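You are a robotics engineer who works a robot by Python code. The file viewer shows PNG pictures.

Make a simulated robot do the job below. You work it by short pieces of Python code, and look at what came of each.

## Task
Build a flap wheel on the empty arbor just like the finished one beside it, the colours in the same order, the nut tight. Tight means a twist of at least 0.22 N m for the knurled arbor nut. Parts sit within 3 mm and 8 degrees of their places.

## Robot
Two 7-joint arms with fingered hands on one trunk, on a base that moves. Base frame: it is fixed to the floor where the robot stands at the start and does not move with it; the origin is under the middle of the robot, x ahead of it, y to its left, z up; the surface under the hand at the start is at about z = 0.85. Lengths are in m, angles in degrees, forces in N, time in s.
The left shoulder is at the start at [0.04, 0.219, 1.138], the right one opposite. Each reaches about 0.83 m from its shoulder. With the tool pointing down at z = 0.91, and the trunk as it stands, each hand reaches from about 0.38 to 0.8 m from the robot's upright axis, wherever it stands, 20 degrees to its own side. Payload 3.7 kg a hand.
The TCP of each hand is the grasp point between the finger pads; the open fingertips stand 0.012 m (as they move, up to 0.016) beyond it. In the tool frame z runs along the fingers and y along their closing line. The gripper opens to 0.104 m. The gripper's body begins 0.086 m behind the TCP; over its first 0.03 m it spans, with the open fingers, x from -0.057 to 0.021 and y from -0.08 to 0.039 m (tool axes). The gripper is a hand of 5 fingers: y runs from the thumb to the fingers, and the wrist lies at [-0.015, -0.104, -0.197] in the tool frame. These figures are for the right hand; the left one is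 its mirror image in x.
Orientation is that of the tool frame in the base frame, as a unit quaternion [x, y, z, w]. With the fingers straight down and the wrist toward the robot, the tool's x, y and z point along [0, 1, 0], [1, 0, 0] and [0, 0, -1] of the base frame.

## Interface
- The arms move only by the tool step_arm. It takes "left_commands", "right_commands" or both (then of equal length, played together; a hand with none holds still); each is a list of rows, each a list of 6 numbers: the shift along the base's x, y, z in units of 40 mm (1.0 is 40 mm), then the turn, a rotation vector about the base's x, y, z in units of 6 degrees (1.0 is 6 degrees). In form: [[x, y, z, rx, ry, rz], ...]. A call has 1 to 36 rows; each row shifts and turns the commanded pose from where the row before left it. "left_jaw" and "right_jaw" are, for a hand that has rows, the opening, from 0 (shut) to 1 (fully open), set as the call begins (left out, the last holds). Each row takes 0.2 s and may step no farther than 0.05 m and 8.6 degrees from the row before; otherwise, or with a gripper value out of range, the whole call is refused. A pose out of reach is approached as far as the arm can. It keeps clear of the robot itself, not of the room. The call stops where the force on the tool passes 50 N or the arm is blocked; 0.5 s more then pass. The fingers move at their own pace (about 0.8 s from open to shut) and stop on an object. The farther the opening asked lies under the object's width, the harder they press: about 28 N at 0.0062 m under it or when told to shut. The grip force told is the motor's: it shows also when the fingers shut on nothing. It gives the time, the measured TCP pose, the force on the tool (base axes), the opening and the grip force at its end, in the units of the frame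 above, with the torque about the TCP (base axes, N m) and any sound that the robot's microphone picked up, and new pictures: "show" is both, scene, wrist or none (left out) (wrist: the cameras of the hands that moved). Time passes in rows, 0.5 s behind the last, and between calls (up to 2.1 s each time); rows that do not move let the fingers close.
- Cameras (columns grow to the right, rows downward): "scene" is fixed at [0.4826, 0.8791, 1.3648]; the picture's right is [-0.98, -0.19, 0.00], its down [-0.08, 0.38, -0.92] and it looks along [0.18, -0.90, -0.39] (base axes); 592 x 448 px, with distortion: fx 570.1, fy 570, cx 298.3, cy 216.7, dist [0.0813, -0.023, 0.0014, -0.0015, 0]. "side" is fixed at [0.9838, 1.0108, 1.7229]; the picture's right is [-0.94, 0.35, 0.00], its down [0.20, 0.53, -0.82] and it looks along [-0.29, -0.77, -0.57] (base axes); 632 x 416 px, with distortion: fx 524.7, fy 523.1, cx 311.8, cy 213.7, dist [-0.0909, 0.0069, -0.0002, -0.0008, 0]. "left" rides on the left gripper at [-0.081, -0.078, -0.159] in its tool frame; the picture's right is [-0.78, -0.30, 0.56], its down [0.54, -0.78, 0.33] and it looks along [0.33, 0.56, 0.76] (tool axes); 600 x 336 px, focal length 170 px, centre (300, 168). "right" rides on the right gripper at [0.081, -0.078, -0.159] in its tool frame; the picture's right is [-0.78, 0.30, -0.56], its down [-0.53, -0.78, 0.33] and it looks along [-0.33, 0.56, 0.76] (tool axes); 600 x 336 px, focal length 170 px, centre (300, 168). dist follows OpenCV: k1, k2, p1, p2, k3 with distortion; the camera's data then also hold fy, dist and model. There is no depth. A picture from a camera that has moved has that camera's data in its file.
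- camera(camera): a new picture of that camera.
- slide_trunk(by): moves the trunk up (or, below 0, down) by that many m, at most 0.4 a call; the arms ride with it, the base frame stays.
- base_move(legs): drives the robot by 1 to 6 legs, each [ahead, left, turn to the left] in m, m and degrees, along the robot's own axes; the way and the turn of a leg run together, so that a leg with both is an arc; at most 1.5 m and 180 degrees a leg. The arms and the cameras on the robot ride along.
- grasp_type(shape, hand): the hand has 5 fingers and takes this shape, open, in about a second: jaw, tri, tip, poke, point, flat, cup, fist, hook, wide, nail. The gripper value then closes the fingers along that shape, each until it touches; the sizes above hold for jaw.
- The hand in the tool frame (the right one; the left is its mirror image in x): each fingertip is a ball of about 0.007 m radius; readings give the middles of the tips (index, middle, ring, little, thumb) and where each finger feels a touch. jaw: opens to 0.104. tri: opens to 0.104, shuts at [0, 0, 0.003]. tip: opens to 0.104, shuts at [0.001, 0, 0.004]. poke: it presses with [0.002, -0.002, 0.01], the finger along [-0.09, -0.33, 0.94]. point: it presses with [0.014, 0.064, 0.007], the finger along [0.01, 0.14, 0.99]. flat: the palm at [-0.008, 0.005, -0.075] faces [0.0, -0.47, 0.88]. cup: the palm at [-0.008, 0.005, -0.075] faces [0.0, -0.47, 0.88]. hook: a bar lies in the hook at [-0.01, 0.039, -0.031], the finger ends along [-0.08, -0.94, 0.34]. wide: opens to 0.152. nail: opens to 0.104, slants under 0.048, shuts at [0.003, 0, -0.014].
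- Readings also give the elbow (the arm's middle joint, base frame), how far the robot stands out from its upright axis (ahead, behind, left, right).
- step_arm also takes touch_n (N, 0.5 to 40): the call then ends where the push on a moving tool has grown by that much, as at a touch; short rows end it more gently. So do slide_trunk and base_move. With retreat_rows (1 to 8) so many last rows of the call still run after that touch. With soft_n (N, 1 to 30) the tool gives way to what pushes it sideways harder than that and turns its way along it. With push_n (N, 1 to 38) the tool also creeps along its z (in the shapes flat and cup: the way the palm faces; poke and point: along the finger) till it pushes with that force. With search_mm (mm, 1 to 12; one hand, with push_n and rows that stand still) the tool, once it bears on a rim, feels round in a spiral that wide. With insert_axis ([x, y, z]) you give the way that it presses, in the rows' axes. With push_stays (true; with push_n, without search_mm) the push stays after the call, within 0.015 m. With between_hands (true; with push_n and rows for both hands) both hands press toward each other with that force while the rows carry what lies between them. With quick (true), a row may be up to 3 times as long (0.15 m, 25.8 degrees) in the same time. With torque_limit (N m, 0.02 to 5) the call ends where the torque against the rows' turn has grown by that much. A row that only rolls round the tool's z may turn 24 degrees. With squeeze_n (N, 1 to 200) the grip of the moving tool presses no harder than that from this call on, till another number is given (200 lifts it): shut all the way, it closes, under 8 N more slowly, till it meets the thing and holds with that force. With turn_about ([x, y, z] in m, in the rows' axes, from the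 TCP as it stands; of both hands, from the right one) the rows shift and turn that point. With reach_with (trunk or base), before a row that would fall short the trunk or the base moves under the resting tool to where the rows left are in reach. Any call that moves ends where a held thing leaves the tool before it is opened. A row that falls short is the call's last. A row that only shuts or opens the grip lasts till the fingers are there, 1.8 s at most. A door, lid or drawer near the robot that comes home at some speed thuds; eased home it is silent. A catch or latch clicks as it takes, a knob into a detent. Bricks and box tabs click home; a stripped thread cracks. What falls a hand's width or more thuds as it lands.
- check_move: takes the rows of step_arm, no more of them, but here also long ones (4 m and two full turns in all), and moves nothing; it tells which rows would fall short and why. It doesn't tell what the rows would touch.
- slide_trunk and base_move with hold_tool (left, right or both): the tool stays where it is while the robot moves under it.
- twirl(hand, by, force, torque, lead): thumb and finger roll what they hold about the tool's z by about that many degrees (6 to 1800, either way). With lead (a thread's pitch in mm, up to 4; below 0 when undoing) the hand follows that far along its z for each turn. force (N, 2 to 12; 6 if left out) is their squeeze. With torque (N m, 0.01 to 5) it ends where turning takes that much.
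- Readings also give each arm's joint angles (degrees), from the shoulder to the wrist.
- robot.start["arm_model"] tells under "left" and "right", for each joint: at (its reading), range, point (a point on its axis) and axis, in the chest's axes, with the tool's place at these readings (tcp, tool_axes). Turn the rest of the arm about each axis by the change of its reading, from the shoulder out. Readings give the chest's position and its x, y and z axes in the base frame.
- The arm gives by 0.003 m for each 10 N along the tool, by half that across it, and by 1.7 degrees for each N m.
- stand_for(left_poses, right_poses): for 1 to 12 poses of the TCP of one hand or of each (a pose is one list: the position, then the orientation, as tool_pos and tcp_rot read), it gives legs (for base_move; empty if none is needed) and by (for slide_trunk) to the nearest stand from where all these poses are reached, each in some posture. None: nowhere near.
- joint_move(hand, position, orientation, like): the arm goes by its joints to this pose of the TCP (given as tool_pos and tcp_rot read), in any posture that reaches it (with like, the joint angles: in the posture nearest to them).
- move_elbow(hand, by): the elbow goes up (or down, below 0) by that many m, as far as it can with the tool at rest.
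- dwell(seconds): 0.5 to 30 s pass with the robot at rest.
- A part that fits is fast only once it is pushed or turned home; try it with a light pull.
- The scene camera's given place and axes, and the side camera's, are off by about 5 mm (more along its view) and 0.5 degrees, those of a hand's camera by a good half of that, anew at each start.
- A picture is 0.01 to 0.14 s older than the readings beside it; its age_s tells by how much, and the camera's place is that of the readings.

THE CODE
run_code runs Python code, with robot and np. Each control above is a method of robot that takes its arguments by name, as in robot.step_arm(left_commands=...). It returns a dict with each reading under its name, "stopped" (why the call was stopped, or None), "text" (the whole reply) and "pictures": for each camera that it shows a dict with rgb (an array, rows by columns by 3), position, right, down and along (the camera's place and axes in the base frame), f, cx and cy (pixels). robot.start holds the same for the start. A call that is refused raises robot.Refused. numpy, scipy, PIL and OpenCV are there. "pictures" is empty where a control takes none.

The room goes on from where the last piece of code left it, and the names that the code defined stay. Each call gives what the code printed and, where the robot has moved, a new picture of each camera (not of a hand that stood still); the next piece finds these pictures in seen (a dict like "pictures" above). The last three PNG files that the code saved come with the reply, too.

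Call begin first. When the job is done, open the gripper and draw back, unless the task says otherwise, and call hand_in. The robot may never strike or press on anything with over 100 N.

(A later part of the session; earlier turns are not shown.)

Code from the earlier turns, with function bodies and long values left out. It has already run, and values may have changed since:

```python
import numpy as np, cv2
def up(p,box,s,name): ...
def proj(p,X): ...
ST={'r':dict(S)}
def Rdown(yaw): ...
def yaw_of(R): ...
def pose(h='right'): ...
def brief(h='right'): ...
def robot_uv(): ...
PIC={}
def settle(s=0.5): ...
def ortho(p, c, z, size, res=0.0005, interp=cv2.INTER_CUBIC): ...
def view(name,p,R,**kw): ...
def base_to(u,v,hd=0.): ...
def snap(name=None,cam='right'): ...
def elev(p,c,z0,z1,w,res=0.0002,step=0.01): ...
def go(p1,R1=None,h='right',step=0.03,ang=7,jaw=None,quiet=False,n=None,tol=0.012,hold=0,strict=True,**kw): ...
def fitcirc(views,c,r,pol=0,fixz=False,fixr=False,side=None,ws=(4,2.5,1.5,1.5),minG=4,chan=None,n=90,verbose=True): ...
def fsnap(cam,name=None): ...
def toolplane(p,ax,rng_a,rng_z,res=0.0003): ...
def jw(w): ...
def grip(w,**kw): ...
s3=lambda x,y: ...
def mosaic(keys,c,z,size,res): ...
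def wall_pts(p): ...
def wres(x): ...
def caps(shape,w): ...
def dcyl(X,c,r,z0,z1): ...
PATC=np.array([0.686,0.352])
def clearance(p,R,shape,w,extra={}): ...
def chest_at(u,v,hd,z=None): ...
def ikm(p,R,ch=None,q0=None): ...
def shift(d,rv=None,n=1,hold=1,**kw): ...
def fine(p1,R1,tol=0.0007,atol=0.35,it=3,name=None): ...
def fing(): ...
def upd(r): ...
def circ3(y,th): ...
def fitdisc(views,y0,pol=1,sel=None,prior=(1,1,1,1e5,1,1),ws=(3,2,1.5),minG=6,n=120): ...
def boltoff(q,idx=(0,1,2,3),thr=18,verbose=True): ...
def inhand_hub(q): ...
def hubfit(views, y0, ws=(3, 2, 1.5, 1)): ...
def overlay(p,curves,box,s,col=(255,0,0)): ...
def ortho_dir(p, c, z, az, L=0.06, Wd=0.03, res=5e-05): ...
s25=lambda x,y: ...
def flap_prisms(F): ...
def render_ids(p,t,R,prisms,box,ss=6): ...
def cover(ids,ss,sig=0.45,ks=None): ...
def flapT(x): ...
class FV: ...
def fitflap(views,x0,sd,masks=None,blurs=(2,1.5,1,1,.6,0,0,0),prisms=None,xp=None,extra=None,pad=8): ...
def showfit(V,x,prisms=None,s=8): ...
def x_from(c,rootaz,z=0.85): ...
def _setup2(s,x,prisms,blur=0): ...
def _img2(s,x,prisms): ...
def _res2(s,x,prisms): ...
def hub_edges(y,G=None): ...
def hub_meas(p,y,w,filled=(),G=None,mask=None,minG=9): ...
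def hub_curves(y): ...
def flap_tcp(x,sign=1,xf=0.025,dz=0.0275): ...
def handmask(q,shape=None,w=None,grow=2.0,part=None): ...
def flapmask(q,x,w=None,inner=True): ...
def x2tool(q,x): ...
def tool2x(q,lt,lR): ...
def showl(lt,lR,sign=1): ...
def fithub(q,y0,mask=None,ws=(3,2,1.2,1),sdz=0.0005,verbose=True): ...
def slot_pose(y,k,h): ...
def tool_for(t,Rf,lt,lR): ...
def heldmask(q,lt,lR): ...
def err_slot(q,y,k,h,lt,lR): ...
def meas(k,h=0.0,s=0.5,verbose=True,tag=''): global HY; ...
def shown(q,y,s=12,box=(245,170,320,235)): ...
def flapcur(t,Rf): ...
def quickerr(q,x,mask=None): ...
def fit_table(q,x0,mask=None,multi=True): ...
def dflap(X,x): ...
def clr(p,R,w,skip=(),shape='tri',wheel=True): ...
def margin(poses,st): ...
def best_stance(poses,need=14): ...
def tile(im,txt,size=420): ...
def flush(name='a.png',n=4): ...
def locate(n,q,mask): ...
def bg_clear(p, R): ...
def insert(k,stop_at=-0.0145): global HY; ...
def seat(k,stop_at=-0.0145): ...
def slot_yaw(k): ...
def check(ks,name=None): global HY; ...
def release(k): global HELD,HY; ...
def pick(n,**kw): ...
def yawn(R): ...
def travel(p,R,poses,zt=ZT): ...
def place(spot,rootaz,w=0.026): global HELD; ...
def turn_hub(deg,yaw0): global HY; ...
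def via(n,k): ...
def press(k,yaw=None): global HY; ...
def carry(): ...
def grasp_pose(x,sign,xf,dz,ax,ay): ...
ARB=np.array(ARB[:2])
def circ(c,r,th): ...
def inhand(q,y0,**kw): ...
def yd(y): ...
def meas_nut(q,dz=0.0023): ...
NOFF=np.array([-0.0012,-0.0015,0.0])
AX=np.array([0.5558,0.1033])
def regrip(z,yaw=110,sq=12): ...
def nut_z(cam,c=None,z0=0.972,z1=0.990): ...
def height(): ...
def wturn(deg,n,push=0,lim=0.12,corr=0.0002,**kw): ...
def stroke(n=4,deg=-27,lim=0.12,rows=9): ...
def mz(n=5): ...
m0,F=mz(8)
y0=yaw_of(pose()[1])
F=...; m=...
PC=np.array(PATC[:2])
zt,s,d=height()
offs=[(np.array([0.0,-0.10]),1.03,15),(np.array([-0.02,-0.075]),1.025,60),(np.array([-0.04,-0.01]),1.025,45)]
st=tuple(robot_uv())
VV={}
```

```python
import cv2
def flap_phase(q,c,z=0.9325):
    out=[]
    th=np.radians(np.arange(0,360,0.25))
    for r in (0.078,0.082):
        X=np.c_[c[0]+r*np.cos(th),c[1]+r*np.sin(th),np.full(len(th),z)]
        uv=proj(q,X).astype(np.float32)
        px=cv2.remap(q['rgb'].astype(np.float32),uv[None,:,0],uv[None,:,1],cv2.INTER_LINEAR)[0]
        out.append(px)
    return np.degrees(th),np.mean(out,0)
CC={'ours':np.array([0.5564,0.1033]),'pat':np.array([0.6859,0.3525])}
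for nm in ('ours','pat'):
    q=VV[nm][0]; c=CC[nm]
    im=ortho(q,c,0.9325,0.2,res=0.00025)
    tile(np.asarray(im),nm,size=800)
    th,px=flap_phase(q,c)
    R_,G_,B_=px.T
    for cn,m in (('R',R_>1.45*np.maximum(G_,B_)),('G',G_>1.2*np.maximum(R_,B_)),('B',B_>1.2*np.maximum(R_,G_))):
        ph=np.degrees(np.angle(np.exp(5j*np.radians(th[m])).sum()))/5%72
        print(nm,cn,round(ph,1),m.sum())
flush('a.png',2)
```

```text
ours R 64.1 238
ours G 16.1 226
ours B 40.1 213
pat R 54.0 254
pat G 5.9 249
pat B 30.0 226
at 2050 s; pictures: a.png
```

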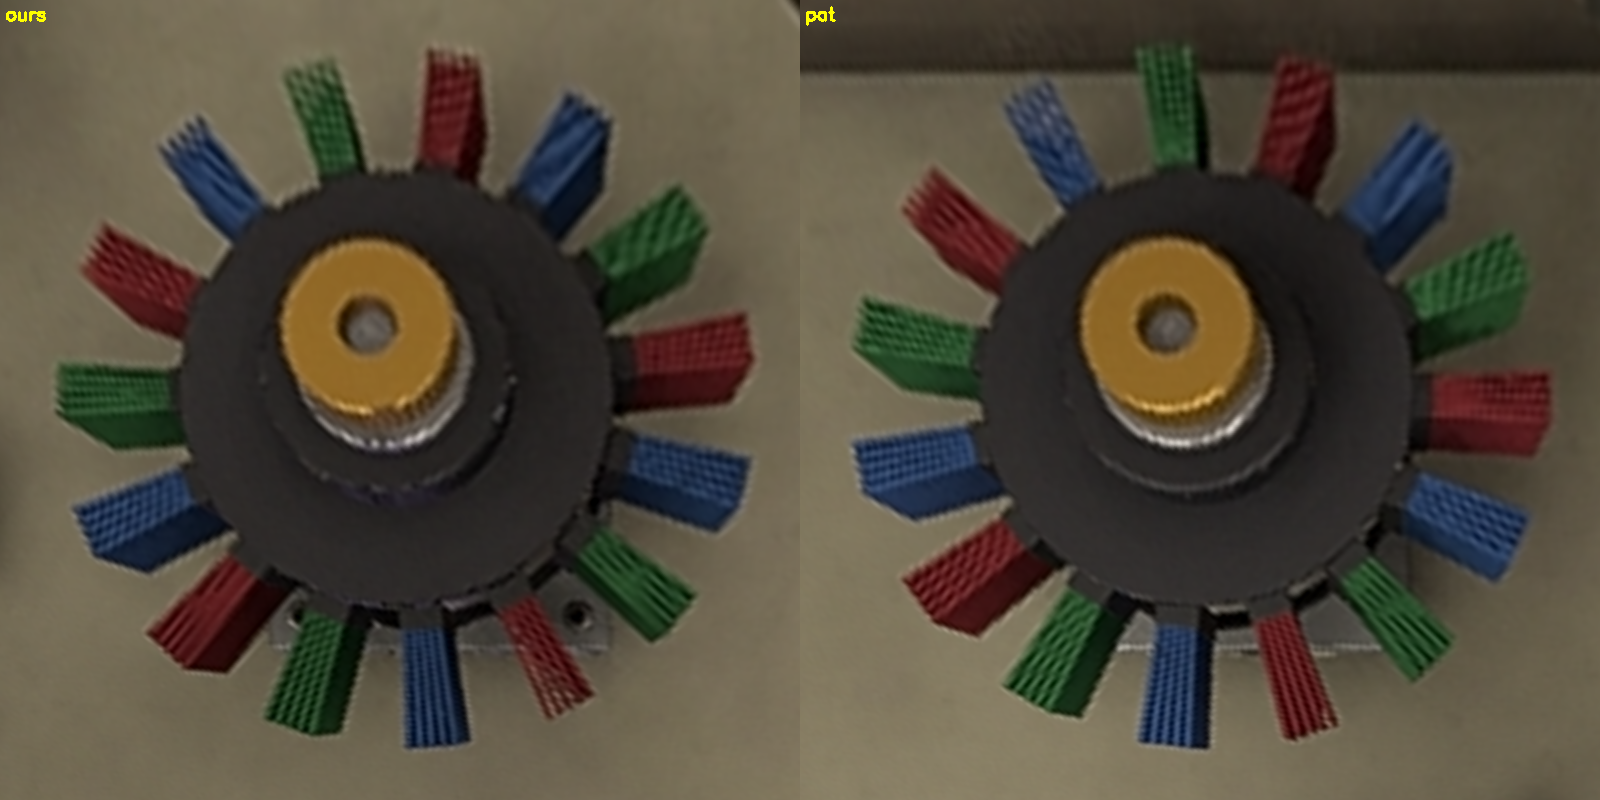

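```python
go(np.r_[ARB,1.025],Rdown(30))
base_to(0.07,0.19,0); print(robot_uv())
R=Rdown(25); tg=AX-(R@NOFF)[:2]
go(np.r_[tg,1.025],R); grip(0.050)
go(np.r_[tg,0.998],R)
q=fine(np.r_[tg,0.997],R,name='lo0'); print(q['tp'],fitcirc([q],np.r_[ARB,0.976],0.0061,fixz=True,verbose=False))
p,_=pose(); shift(np.r_[tg-p[:2],0.976-p[2]],n=8,hold=1,touch_n=3); brief()
if not ST['r'].get('stopped'):
    q=regrip(0.975,yaw=25,sq=28); settle(1.0); brief(); fing()
    y0=yaw_of(pose()[1])
    for dg in (6,10,14,20,20):
        wturn(dg,max(3,int(dg/3)),lim=None,corr=0.0001)
        m,F=mz(3); print('   turned back %.1f torque %.3f'%(yaw_of(pose()[1])-y0,m))
    fing()
```

```text
r t 2052.4 p [0.5562 0.1008 1.0251] yaw 30.0 z [-0.001  0.003 -1.   ] F [0.5 0.5 0.5] M [-0.01 -0.   -0.03] w 0.0559 gf 0.0 q [77, 55, -74, 122, 65, -68, 38]  
base [ 0.0716  0.1896 -0.4   ] None
[ 0.0716  0.1896 -0.4   ]
r t 2055.2 p [0.5569 0.1056 1.0256] yaw 24.8 z [-0.    -0.006 -1.   ] F [ 0.3  0.2 -0.2] M [0. 0. 0.] w 0.0559 gf 0.0 q [79, 40, -75, 114, 58, -75, 48]  
r t 2057.5 p [0.5586 0.1037 0.9975] yaw 24.8 z [ 0.001  0.008 -1.   ] F [-0.1 -0.1 -0.7] M [ 0.02 -0.03  0.03] w 0.0495 gf 0.1 q [75, 40, -76, 114, 54, -72, 48]  
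[0.557  0.1047 0.9966] [0.5562 0.1028 0.976  0.0062]
r t 2063.2 p [0.5559 0.1053 0.9777] yaw 24.8 z [-0.002  0.001 -1.   ] F [-0.   0.9  0.1] M [0.04 0.   0.01] w 0.0495 gf 0.0 q [74, 40, -79, 113, 52, -70, 50]  
r t 2066.7 p [0.5563 0.1044 0.9744] yaw 24.8 z [-0.002  0.001 -1.   ] F [-1.2  1.2  0.5] M [-0.01  0.07  0.08] w 0.0233 gf 27.9 q [74, 40, -79, 113, 52, -70, 49]  
r t 2067.7 p [0.5565 0.1042 0.9745] yaw 24.8 z [-0.002  0.001 -1.   ] F [-0.9 -0.  -0.2] M [0.02 0.08 0.11] w 0.0229 gf 23.5 q [74, 40, -79, 113, 52, -70, 49]  
 tips [[0.0089, 0.0199, 0.0038], [-0.0088, 0.0201, 0.0039], [-0.0249, -0.0038, -0.0662], [-0.0371, -0.0048, -0.0711], [-0.0002, -0.0231, 0.003]] touch [[0.0069, 0.0151, 0.0042], [-0.0077, 0.0167, 0.0035], None, None, [-0.0008, -0.018, 0.0031]]
r t 2068.8 p [0.5557 0.1047 0.9751] yaw 31.3 z [ 0.001  0.002 -1.   ] F [-2.1 -1.4 -0.1] M [-0.01  0.07  0.04] w 0.0223 gf 28.0 q [74, 42, -78, 112, 55, -66, 42]  
   turned back 6.0 torque 0.008
r t 2071.7 p [0.5574 0.1036 0.9746] yaw 40.5 z [ 0.002 -0.    -1.   ] F [ 0.5 -4.1  0.1] M [-0.03  0.06 -0.36] w 0.0226 gf 27.8 q [74, 42, -78, 110, 62, -61, 28]  
   turned back 16.5 torque -0.146
r t 2074.6 p [0.5555 0.104  0.9758] yaw 55.2 z [ 0.002 -0.002 -1.   ] F [-0.6 -3.   0.5] M [-0.04  0.01  0.04] w 0.0218 gf 27.8 q [75, 43, -79, 105, 76, -56, 6]  
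   turned back 30.3 torque 0.019
r t 2077.6 p [0.5548 0.1039 0.974 ] yaw 74.8 z [ 0.006 -0.002 -1.   ] F [-0.1 -2.3  2. ] M [ 0.02  0.07 -0.05] w 0.0222 gf 28.3 q [74, 41, -76, 97, 93, -60, -25]  
   turned back 49.9 torque -0.046
r t 2080.7 p [0.5545 0.1036 0.9739] yaw 95.0 z [-0.001 -0.004 -1.   ] F [-1.3 -1.7  3.1] M [-0.01  0.03 -0.05] w 0.0223 gf 27.7 q [74, 36, -75, 86, 105, -70, -51]  
   turned back 70.0 torque -0.039
 tips [[0.0078, 0.0189, 0.0043], [-0.0096, 0.019, 0.0028], [-0.0249, -0.0038, -0.0662], [-0.0371, -0.0048, -0.0711], [-0.001, -0.0234, 0.0027]] touch [[0.006, 0.0153, 0.0041], [-0.0076, 0.0148, 0.0028], None, None, [-0.0009, -0.0185, 0.003]]
at 2082 s; pictures: scene, right, left, side
```

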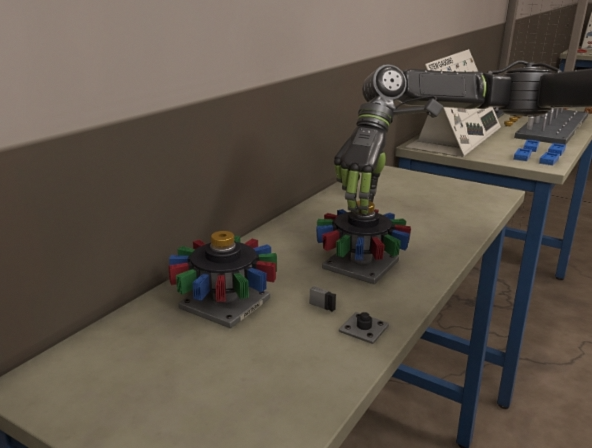

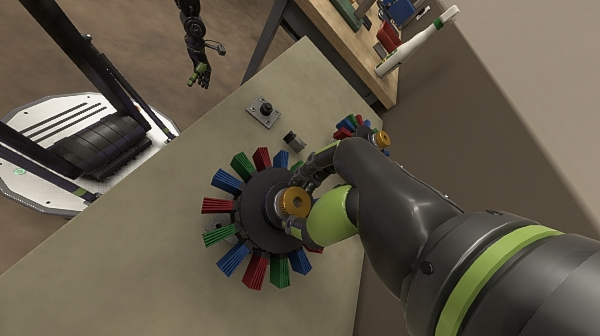

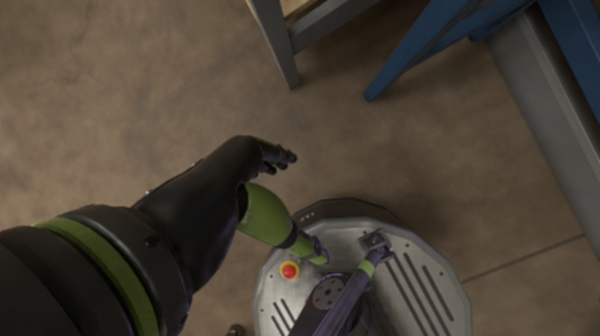

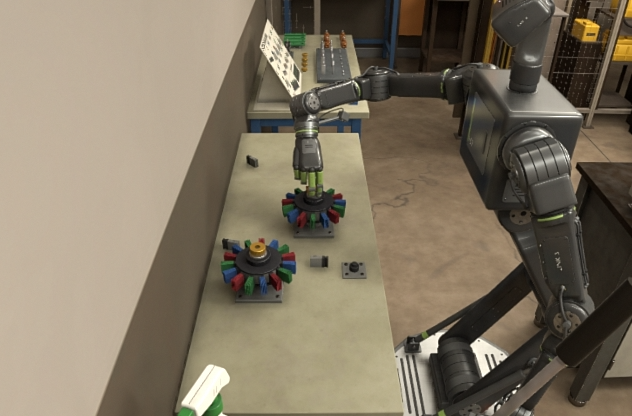

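```python
grip(0.056); settle(0.5)
shift([0,0,0.05],n=5,hold=1); brief()
def phase(q,c):
    th,px=flap_phase(q,c); R_,G_,B_=px.T; o=[]
    for cn,m,k in (('R',R_>1.45*np.maximum(G_,B_),0),('B',B_>1.2*np.maximum(R_,G_),48)):
        o.append(round((np.degrees(np.angle(np.exp(5j*np.radians(th[m])).sum()))/5-k)%72,1))
    return o
CW=CC['ours']
q=view('ph0',np.r_[ARB+np.array([0.0,-0.10]),1.03],Rdown(15)); print('phase',phase(q,CW))
ph=np.mean(phase(q,CW))
gap=ph+12+24*np.round((76-ph-12)/24); print('gap',gap)
R=Rdown(gap); tg=CW+(0.0815+0.0372)*yd(gap)
print(tg,margin([(np.r_[tg,0.933],R)],tuple(robot_uv())), clr(np.r_[tg,0.933],R,0.056,wheel=False), clr(np.r_[tg,0.955],R,0.056))
```

```text
r t 2085.8 p [0.5559 0.1044 1.0248] yaw 95.0 z [-0.003 -0.003 -1.   ] F [ 0.   0.  -0.6] M [ 0.07 -0.03  0.  ] w 0.0559 gf 0.0 q [79, 36, -72, 87, 107, -75, -48]  
r t 2089.2 p [0.5537 0.0021 1.0294] yaw 14.9 z [ 0.004  0.003 -1.   ] F [ 0.5  0.7 -0.1] M [ 0.    0.02 -0.03] w 0.0556 gf 0.0 q [81, 56, -78, 118, 60, -71, 49]  
phase [np.float64(64.2), np.float64(64.1)]
gap 76.15
[0.5848 0.2185] 43.058285611687054 (23.4, 'pat') (8.0, 'wheel')
at 2089 s; pictures: scene, right, side
```

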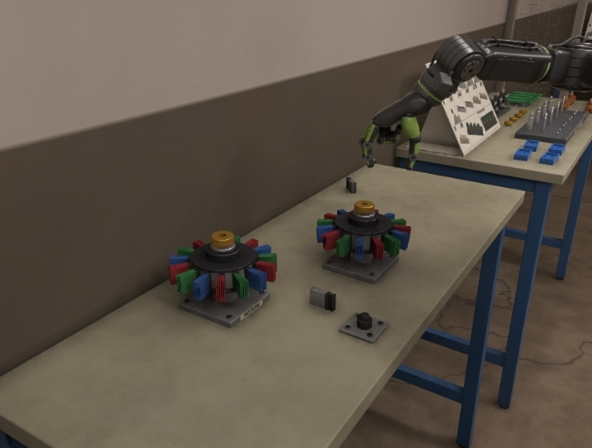

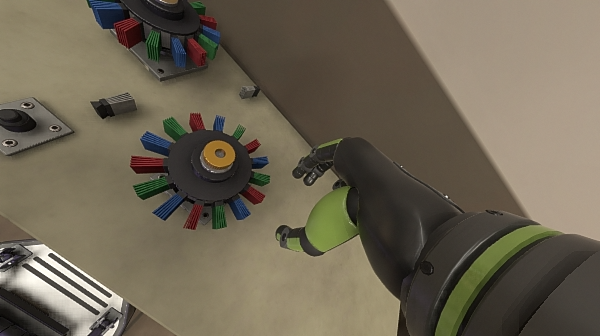

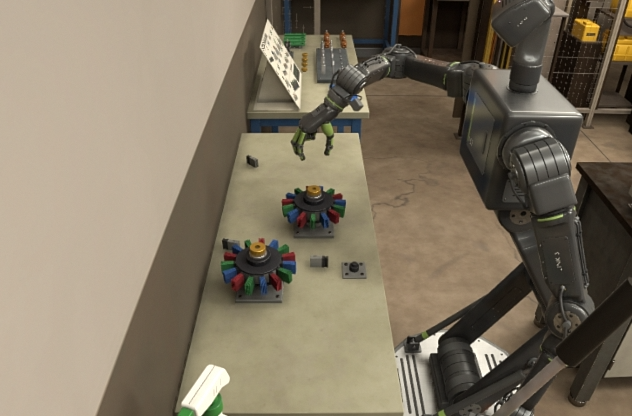

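```python
grip(0.04); settle(0.5)
th=np.mean([ (settle(0.5), ST['r']['right_fingertips'][4])[1] for i in range(2)],0); print('thumb',th)
gap=100.15
for g in (gap,gap-13):
    R=Rdown(g); tg=CW+0.0815*yd(g)-(R@th)[:2]
    print(g,tg,margin([(np.r_[tg,0.933],R)],tuple(robot_uv())), clr(np.r_[tg,0.933],R,0.04,wheel=False))
R=Rdown(gap); tg=CW+0.0815*yd(gap)-(R@th)[:2]
go(np.r_[tg,1.025],R)
go(np.r_[tg,0.956],R,step=0.015)
q=fine(np.r_[tg,0.952],R,name='ph1'); brief()
up(q,(150,120,400,336),5,'a.png')
s=fsnap('scene'); up(s,(310,180,430,300),9,'b.png')
```

```text
thumb [-0.0002 -0.0278  0.0032]
100.15 [0.5369 0.2109] 43.745383113847275 (49.3, 'X3')
87.15 [0.5616 0.2125] 44.16519922980836 (48.6, 'X3')
r t 2095.2 p [0.5371 0.2109 1.0231] yaw 100.1 z [ 0.002 -0.001 -1.   ] F [ 0.3 -0.3 -0.7] M [ 0.01 -0.03  0.06] w 0.0388 gf 0.0 q [80, 21, -75, 83, 104, -72, -42]  
r t 2096.7 p [0.5386 0.2106 0.9578] yaw 100.0 z [ 0.003 -0.003 -1.   ] F [ 0.  -0.6 -0.9] M [ 0.04 -0.02 -0.03] w 0.0388 gf 0.1 q [75, 21, -78, 82, 101, -67, -46]  
r t 2100.5 p [0.5356 0.2105 0.953 ] yaw 100.5 z [ 0.001 -0.002 -1.   ] F [-0.5  0.4  0.5] M [-0.01 -0.   -0.01] w 0.0388 gf 0.0 q [74, 21, -78, 82, 100, -66, -46]
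at 2100 s; pictures: scene, right, side, a.png, b.png
```

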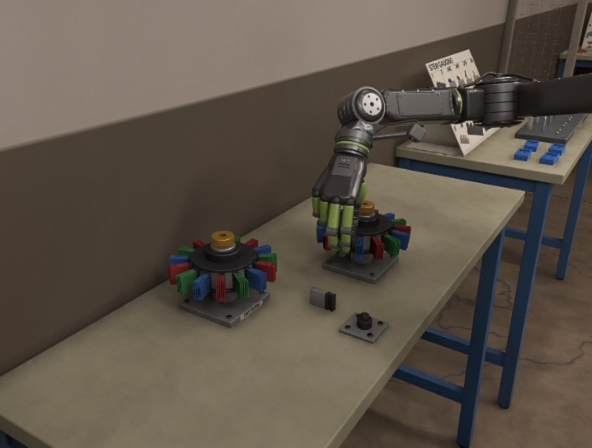

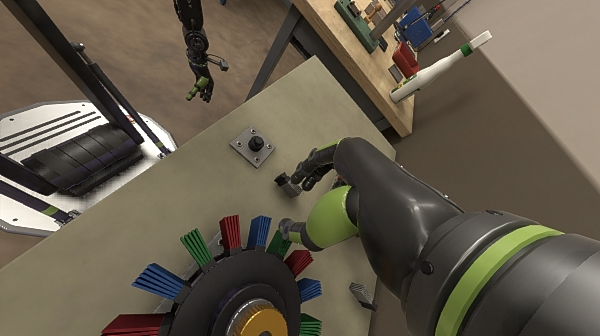

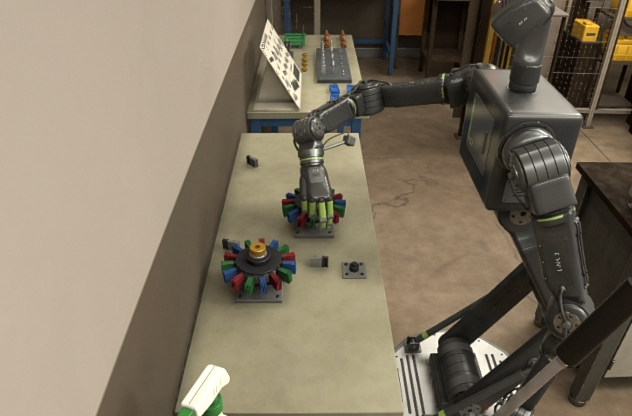

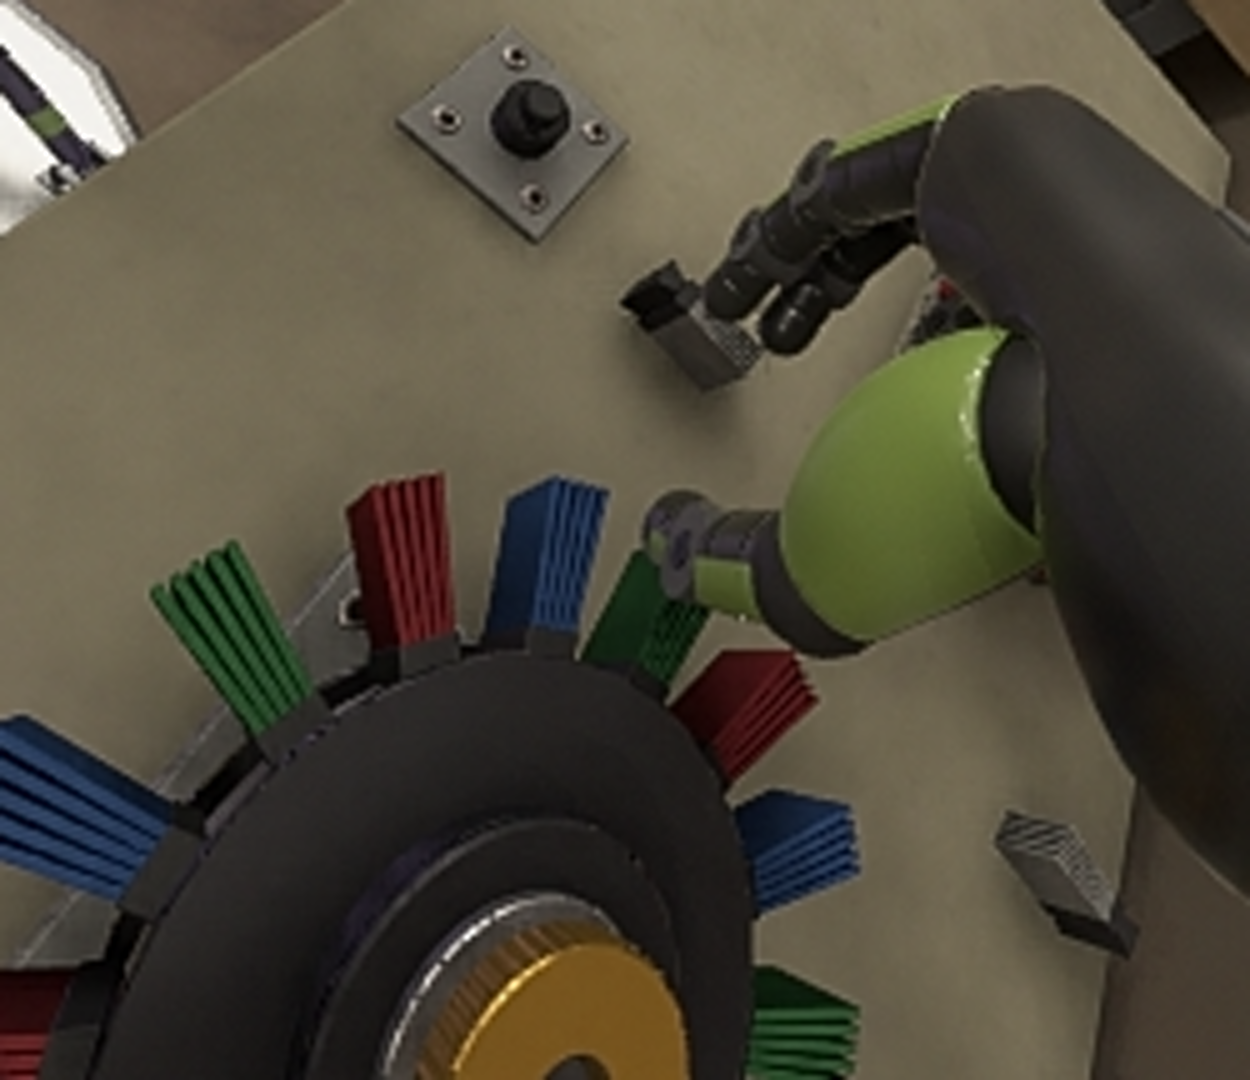

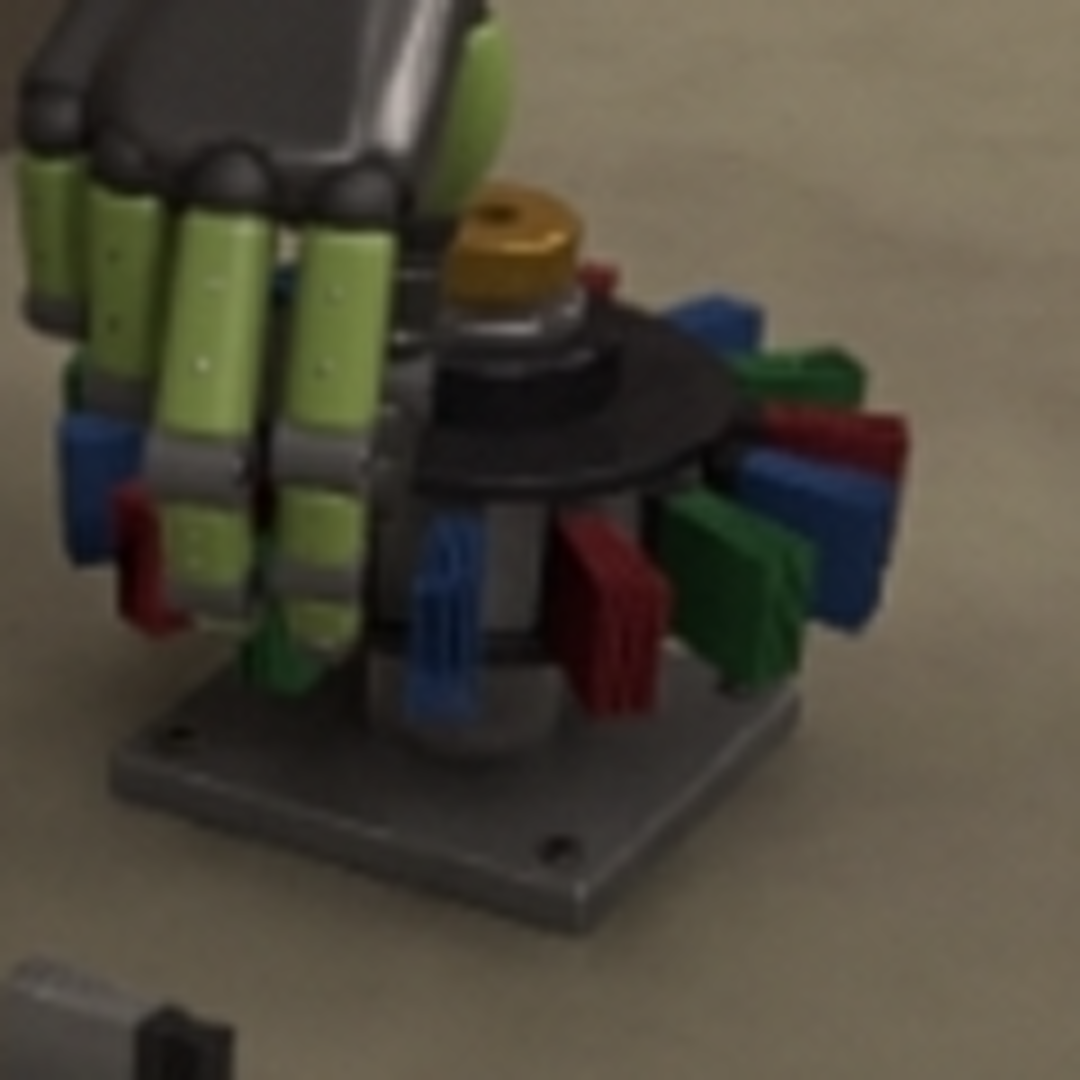

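```python
p,_=pose(); shift(np.r_[tg-p[:2],0.931-p[2]],n=10,hold=1,touch_n=2.5); brief(); fing()
def flap_angles(q,c,lo=100,hi=200):
    th,px=flap_phase(q,c); R_,G_,B_=px.T; o=[]
    for cn,m in (('R',R_>1.45*np.maximum(G_,B_)),('G',G_>1.2*np.maximum(R_,B_)),('B',B_>1.2*np.maximum(R_,G_))):
        k=m&(th>lo)&(th<hi)
        idx=np.where(k)[0]
        if len(idx):
            for seg in np.split(idx,np.where(np.diff(idx)>12)[0]+1):
                if len(seg)>12: o.append((cn,round(float(th[seg[0]]),1),round(float(th[seg[-1]]),1)))
    return sorted(o,key=lambda t:t[1])
if not ST['r'].get('stopped'):
    q=snap('ph2'); print(flap_angles(q,CW))
    shift(np.r_[0.009*yd(gap-90-3),0],n=9,hold=1,touch_n=7); brief(); fing()
    q=snap('ph3'); print(flap_angles(q,CW))
    up(q,(150,120,400,336),5,'a.png')
```

```text
r t 2102.9 p [0.537  0.2115 0.9298] yaw 100.5 z [ 0.001 -0.002 -1.   ] F [-0.2 -0.2  0. ] M [0.06 0.03 0.02] w 0.0388 gf 0.0 q [72, 21, -79, 81, 99, -65, -48]  
 tips [[0.0066, 0.0272, 0.0038], [-0.009, 0.0273, 0.0044], [-0.0245, -0.0071, -0.0553], [-0.037, -0.0078, -0.0626], [-0.0002, -0.0278, 0.0032]] touch None
[('B', 108.5, 123.0), ('R', 132.2, 145.0), ('G', 156.2, 165.2), ('B', 178.5, 189.0)]
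r t 2105.4 p [0.5454 0.2122 0.9325] yaw 100.3 z [-0.001 -0.002 -1.   ] F [-2.3 -0.7 -0.1] M [-0.01 -0.01 -0.02] w 0.0398 gf 0.1 q [72, 20, -78, 78, 100, -66, -50]  
 tips [[0.0066, 0.0272, 0.0038], [-0.009, 0.0273, 0.0044], [-0.0245, -0.0071, -0.0553], [-0.037, -0.0078, -0.0626], [0.0008, -0.0279, 0.0029]] touch [None, None, None, None, [-0.0067, -0.0334, -0.0042]]
[('B', 107.8, 121.0), ('R', 131.2, 143.5), ('G', 155.5, 164.2), ('B', 177.8, 188.2)]
at 2106 s; pictures: scene, right, side, a.png
```

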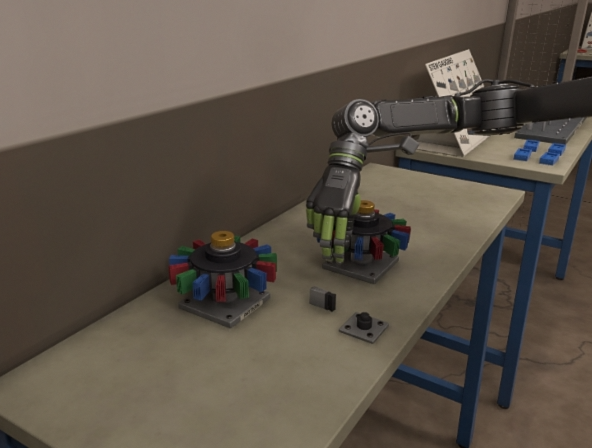

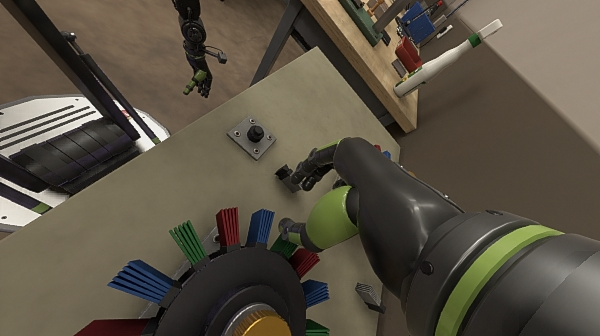

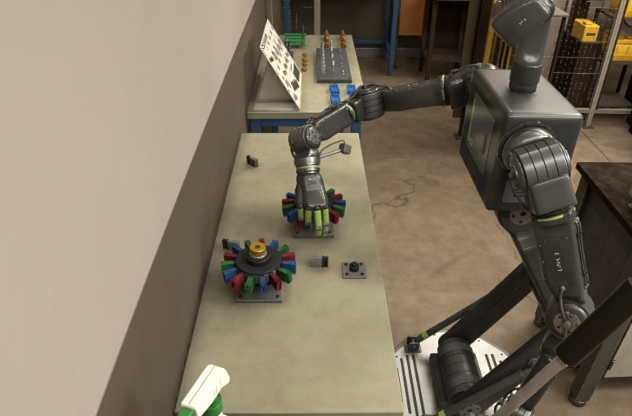

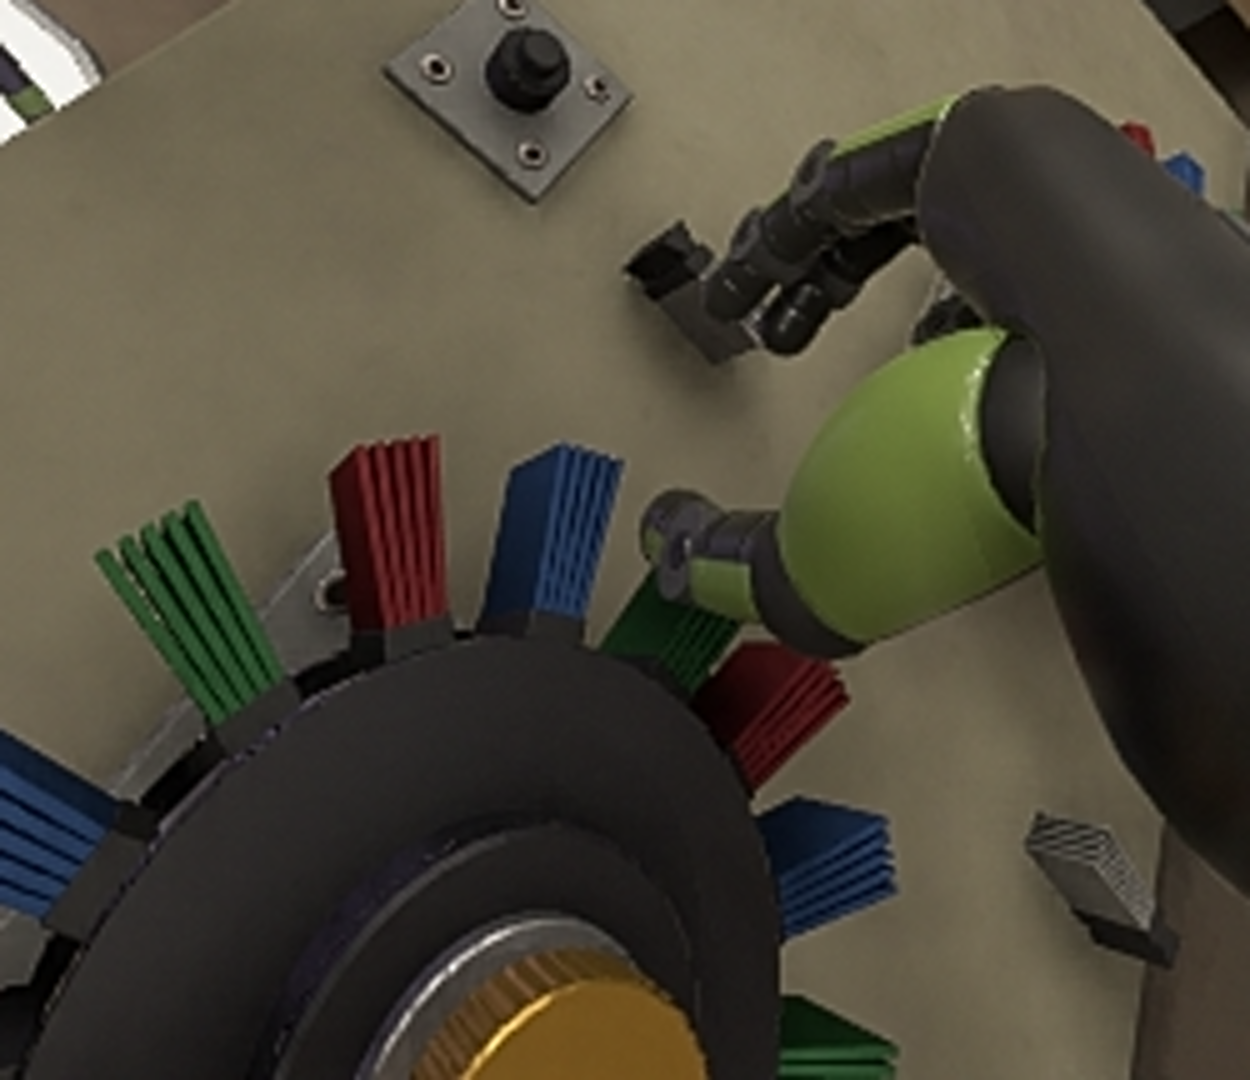

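```python
def turned(q):
    fa=flap_angles(q,CW,90,200); ref={'R':132.2,'G':156.2}
    b=[f for f in fa if f[0]=='B']; 
    v=[ref[f[0]]-f[1] for f in fa if f[0] in ref and abs(ref[f[0]]-6-f[1])<12]+[108.5-b[0][1]]
    print(fa,np.round(v,1)); return float(np.mean(v))
done=turned(PIC['ph3'])
for i in range(4):
    rem=10.1-done
    if rem<0.7: break
    d=min(np.radians(rem)*0.076,0.007)
    shift(np.r_[d*yd(gap-90-5-done),-0.0005 if pose()[0][2]>0.932 else 0],n=max(2,int(d/0.001)),hold=1,touch_n=7); brief()
    if ST['r'].get('stopped'): break
    q=snap('ph4'); done=turned(q)
print('turned',done)
up(q,(150,120,400,336),5,'a.png')
```

```text
[('B', 107.8, 121.0), ('R', 131.2, 143.5), ('G', 155.5, 164.2), ('B', 177.8, 188.2)] [1.  0.7 0.7]
r t 2108.2 p [0.5535 0.213  0.9302] yaw 100.3 z [-0.001 -0.002 -1.   ] F [-1.7  0.5  0.1] M [-0.01 -0.   -0.05] w 0.04 gf 0.1 q [72, 19, -78, 76, 100, -66, -52]  
[('B', 101.2, 113.5), ('R', 124.8, 137.2), ('G', 148.8, 158.0), ('B', 171.8, 181.5), ('R', 192.8, 199.8)] [7.4 7.4 7.3]
r t 2109.4 p [0.557  0.214  0.9299] yaw 100.3 z [-0.001 -0.002 -1.   ] F [-1.  -0.4 -0.8] M [ 0.01  0.   -0.08] w 0.0398 gf 0.1 q [72, 18, -78, 74, 100, -67, -52]  
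[('B', 99.5, 111.2), ('R', 123.2, 135.5), ('G', 147.5, 156.8), ('B', 170.8, 180.5), ('R', 192.0, 199.8)] [9.  8.7 9. ]
r t 2110.3 p [0.558  0.213  0.9292] yaw 100.3 z [-0.001 -0.002 -1.   ] F [-2.3  0.4 -0.5] M [-0.05 -0.03 -0.05] w 0.0395 gf 0.1 q [72, 18, -78, 74, 100, -67, -52]  
[('B', 98.3, 110.0), ('R', 122.0, 134.0), ('G', 146.0, 155.5), ('B', 169.5, 179.0), ('R', 190.8, 199.8)] [10.2 10.2 10.2]
turned 10.199999999999994
at 2110 s; pictures: scene, right, side, a.png
```

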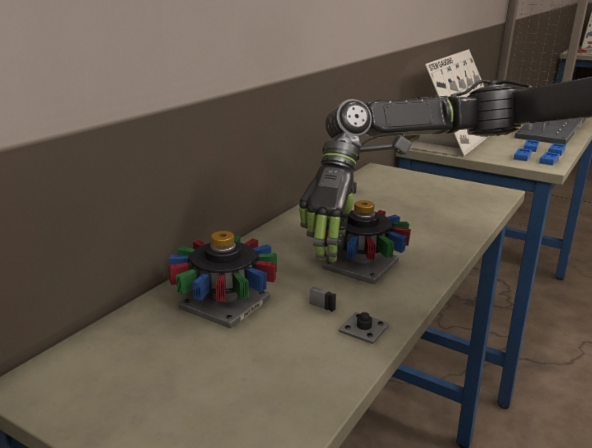

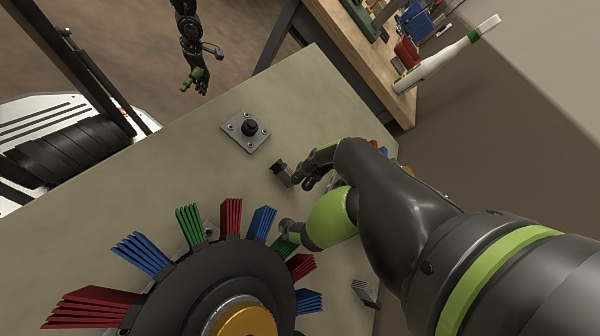

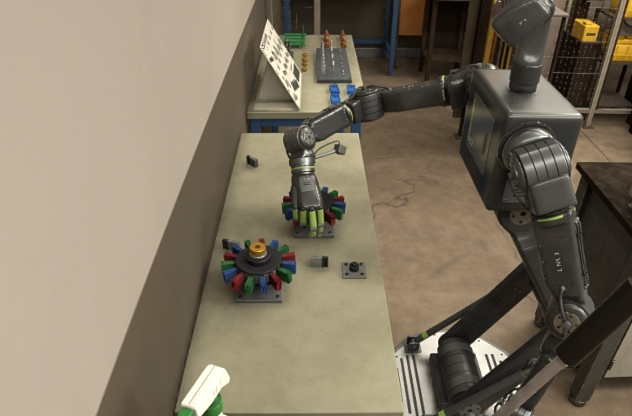

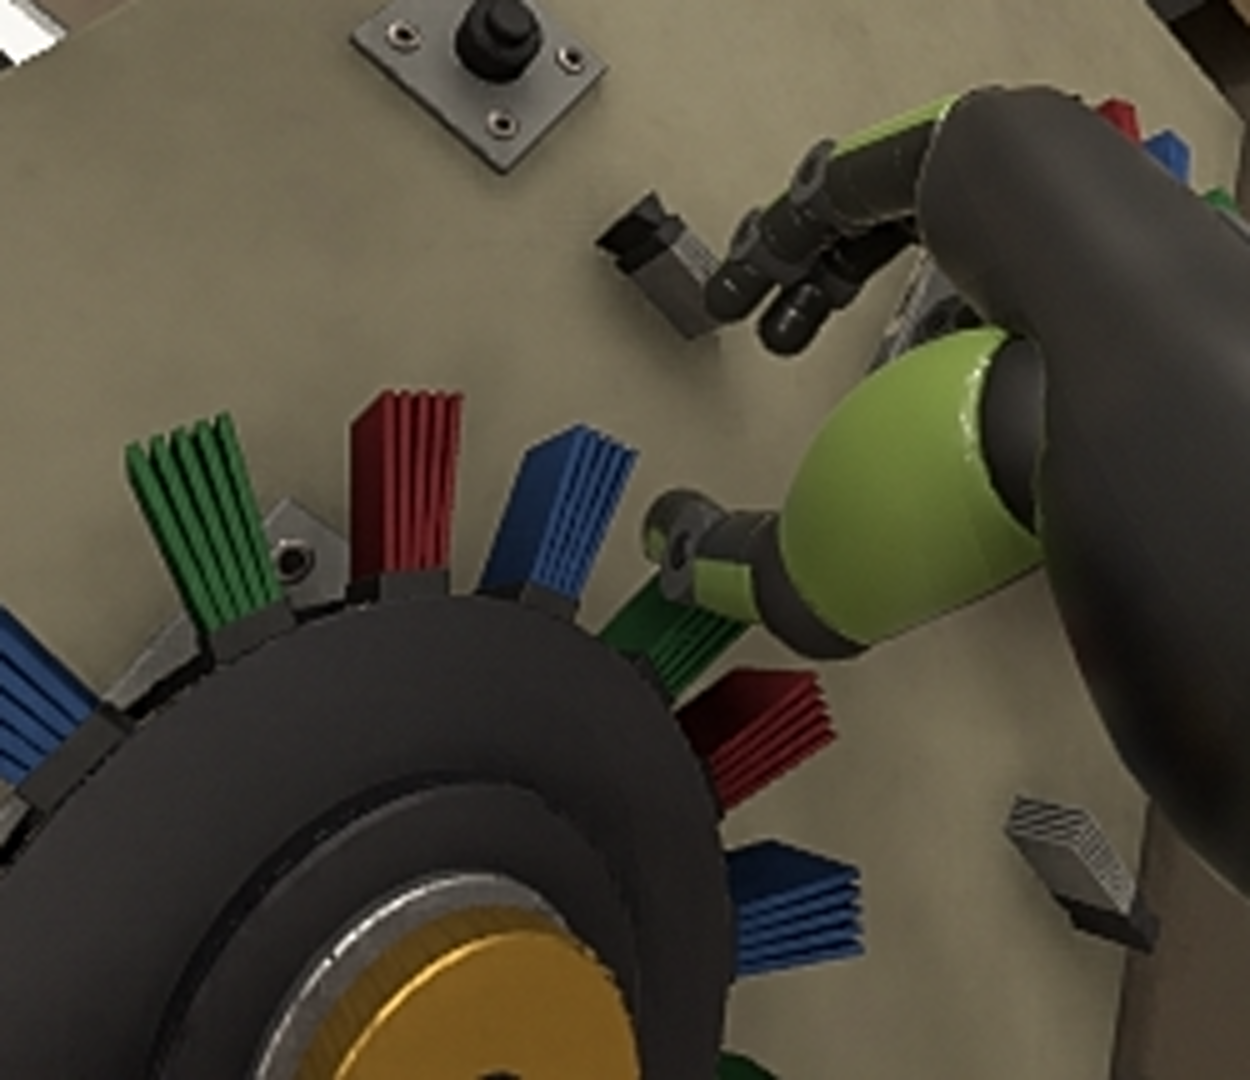

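```python
shift(np.r_[-0.004*yd(-2),0],n=2,hold=1); brief(); fing()
shift([0,0,0.03],n=6,hold=1,touch_n=4); brief()
p,_=pose(); go(np.r_[p[:2],1.025],Rdown(100))
go(np.r_[ARB,1.03],Rdown(50))
q=view('ph5',np.r_[ARB+np.array([0.0,-0.10]),1.03],Rdown(15)); print('phase',phase(q,CW))
qp=VV['pat'][0]
A=flap_angles(q,CW,-1,361); B=flap_angles(qp,CC['pat'],-1,361)
for a,b in zip(A,B): print(a,b,round((a[1]+a[2]-b[1]-b[2])/2,1))
tile(np.asarray(ortho(q,CW,0.9325,0.2,res=0.00025)),'ours',size=800); tile(np.asarray(ortho(qp,CC['pat'],0.9325,0.2,res=0.00025)),'pat',size=800); flush('a.png',2)
```

```text
r t 2111.2 p [0.5546 0.2119 0.9301] yaw 100.4 z [-0.002 -0.001 -1.   ] F [ 0.2  0.2 -0.1] M [ 0.02  0.01 -0.03] w 0.0405 gf 0.0 q [72, 19, -78, 75, 100, -67, -52]  
 tips [[0.0066, 0.0272, 0.0038], [-0.009, 0.0273, 0.0044], [-0.0245, -0.0071, -0.0553], [-0.037, -0.0078, -0.0626], [0.0, -0.0287, 0.0028]] touch None
r t 2112.7 p [0.5551 0.2121 0.9598] yaw 100.4 z [-0.002 -0.001 -1.   ] F [ 0.4 -0.8 -0.5] M [-0.04  0.01  0.04] w 0.0405 gf 0.0 q [75, 19, -78, 77, 102, -68, -50]  
r t 2113.9 p [0.555  0.2097 1.0248] yaw 100.1 z [ 0.002 -0.001 -1.   ] F [0.  0.2 0.3] M [-0.01 -0.03  0.  ] w 0.0405 gf 0.1 q [82, 20, -76, 79, 105, -73, -45]  
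r t 2116.0 p [0.5573 0.108  1.0292] yaw 49.8 z [ 0.002 -0.    -1.   ] F [ 0.9  0.4 -0.3] M [ 0.   -0.01  0.  ] w 0.0405 gf 0.1 q [84, 43, -80, 107, 78, -61, 15]  
r t 2118.1 p [ 0.5548 -0.0013  1.0325] yaw 15.2 z [-0.003  0.004 -1.   ] F [-0.3  0.3  0.3] M [-0.   -0.02  0.  ] w 0.0405 gf 0.1 q [84, 57, -80, 118, 63, -70, 48]  
phase [np.float64(54.4), np.float64(54.6)]
('G', 1.2, 10.2) ('G', 0.2, 10.0) 0.6
('B', 27.5, 34.2) ('B', 26.5, 33.8) 0.7
('R', 49.5, 59.8) ('R', 49.0, 59.5) 0.4
('G', 70.8, 81.2) ('G', 73.0, 84.5) -2.8
('B', 98.5, 109.5) ('B', 97.2, 109.2) 0.8
('R', 122.2, 136.2) ('R', 121.0, 136.0) 0.7
('G', 146.8, 160.8) ('G', 145.5, 159.2) 1.5
('B', 171.2, 182.5) ('B', 170.2, 181.0) 1.2
('R', 195.0, 204.2) ('R', 194.0, 203.2) 1.0
('G', 217.5, 227.0) ('G', 216.5, 227.2) 0.4
('B', 238.8, 251.0) ('B', 238.2, 251.2) 0.2
('R', 260.2, 275.3) ('R', 259.8, 275.5) 0.1
('G', 284.8, 299.0) ('G', 283.8, 299.0) 0.5
('B', 311.2, 322.2) ('B', 310.2, 322.5) 0.3
('R', 335.5, 346.5) ('R', 335.2, 347.0) -0.1
at 2118 s; pictures: scene, right, side, a.png
```

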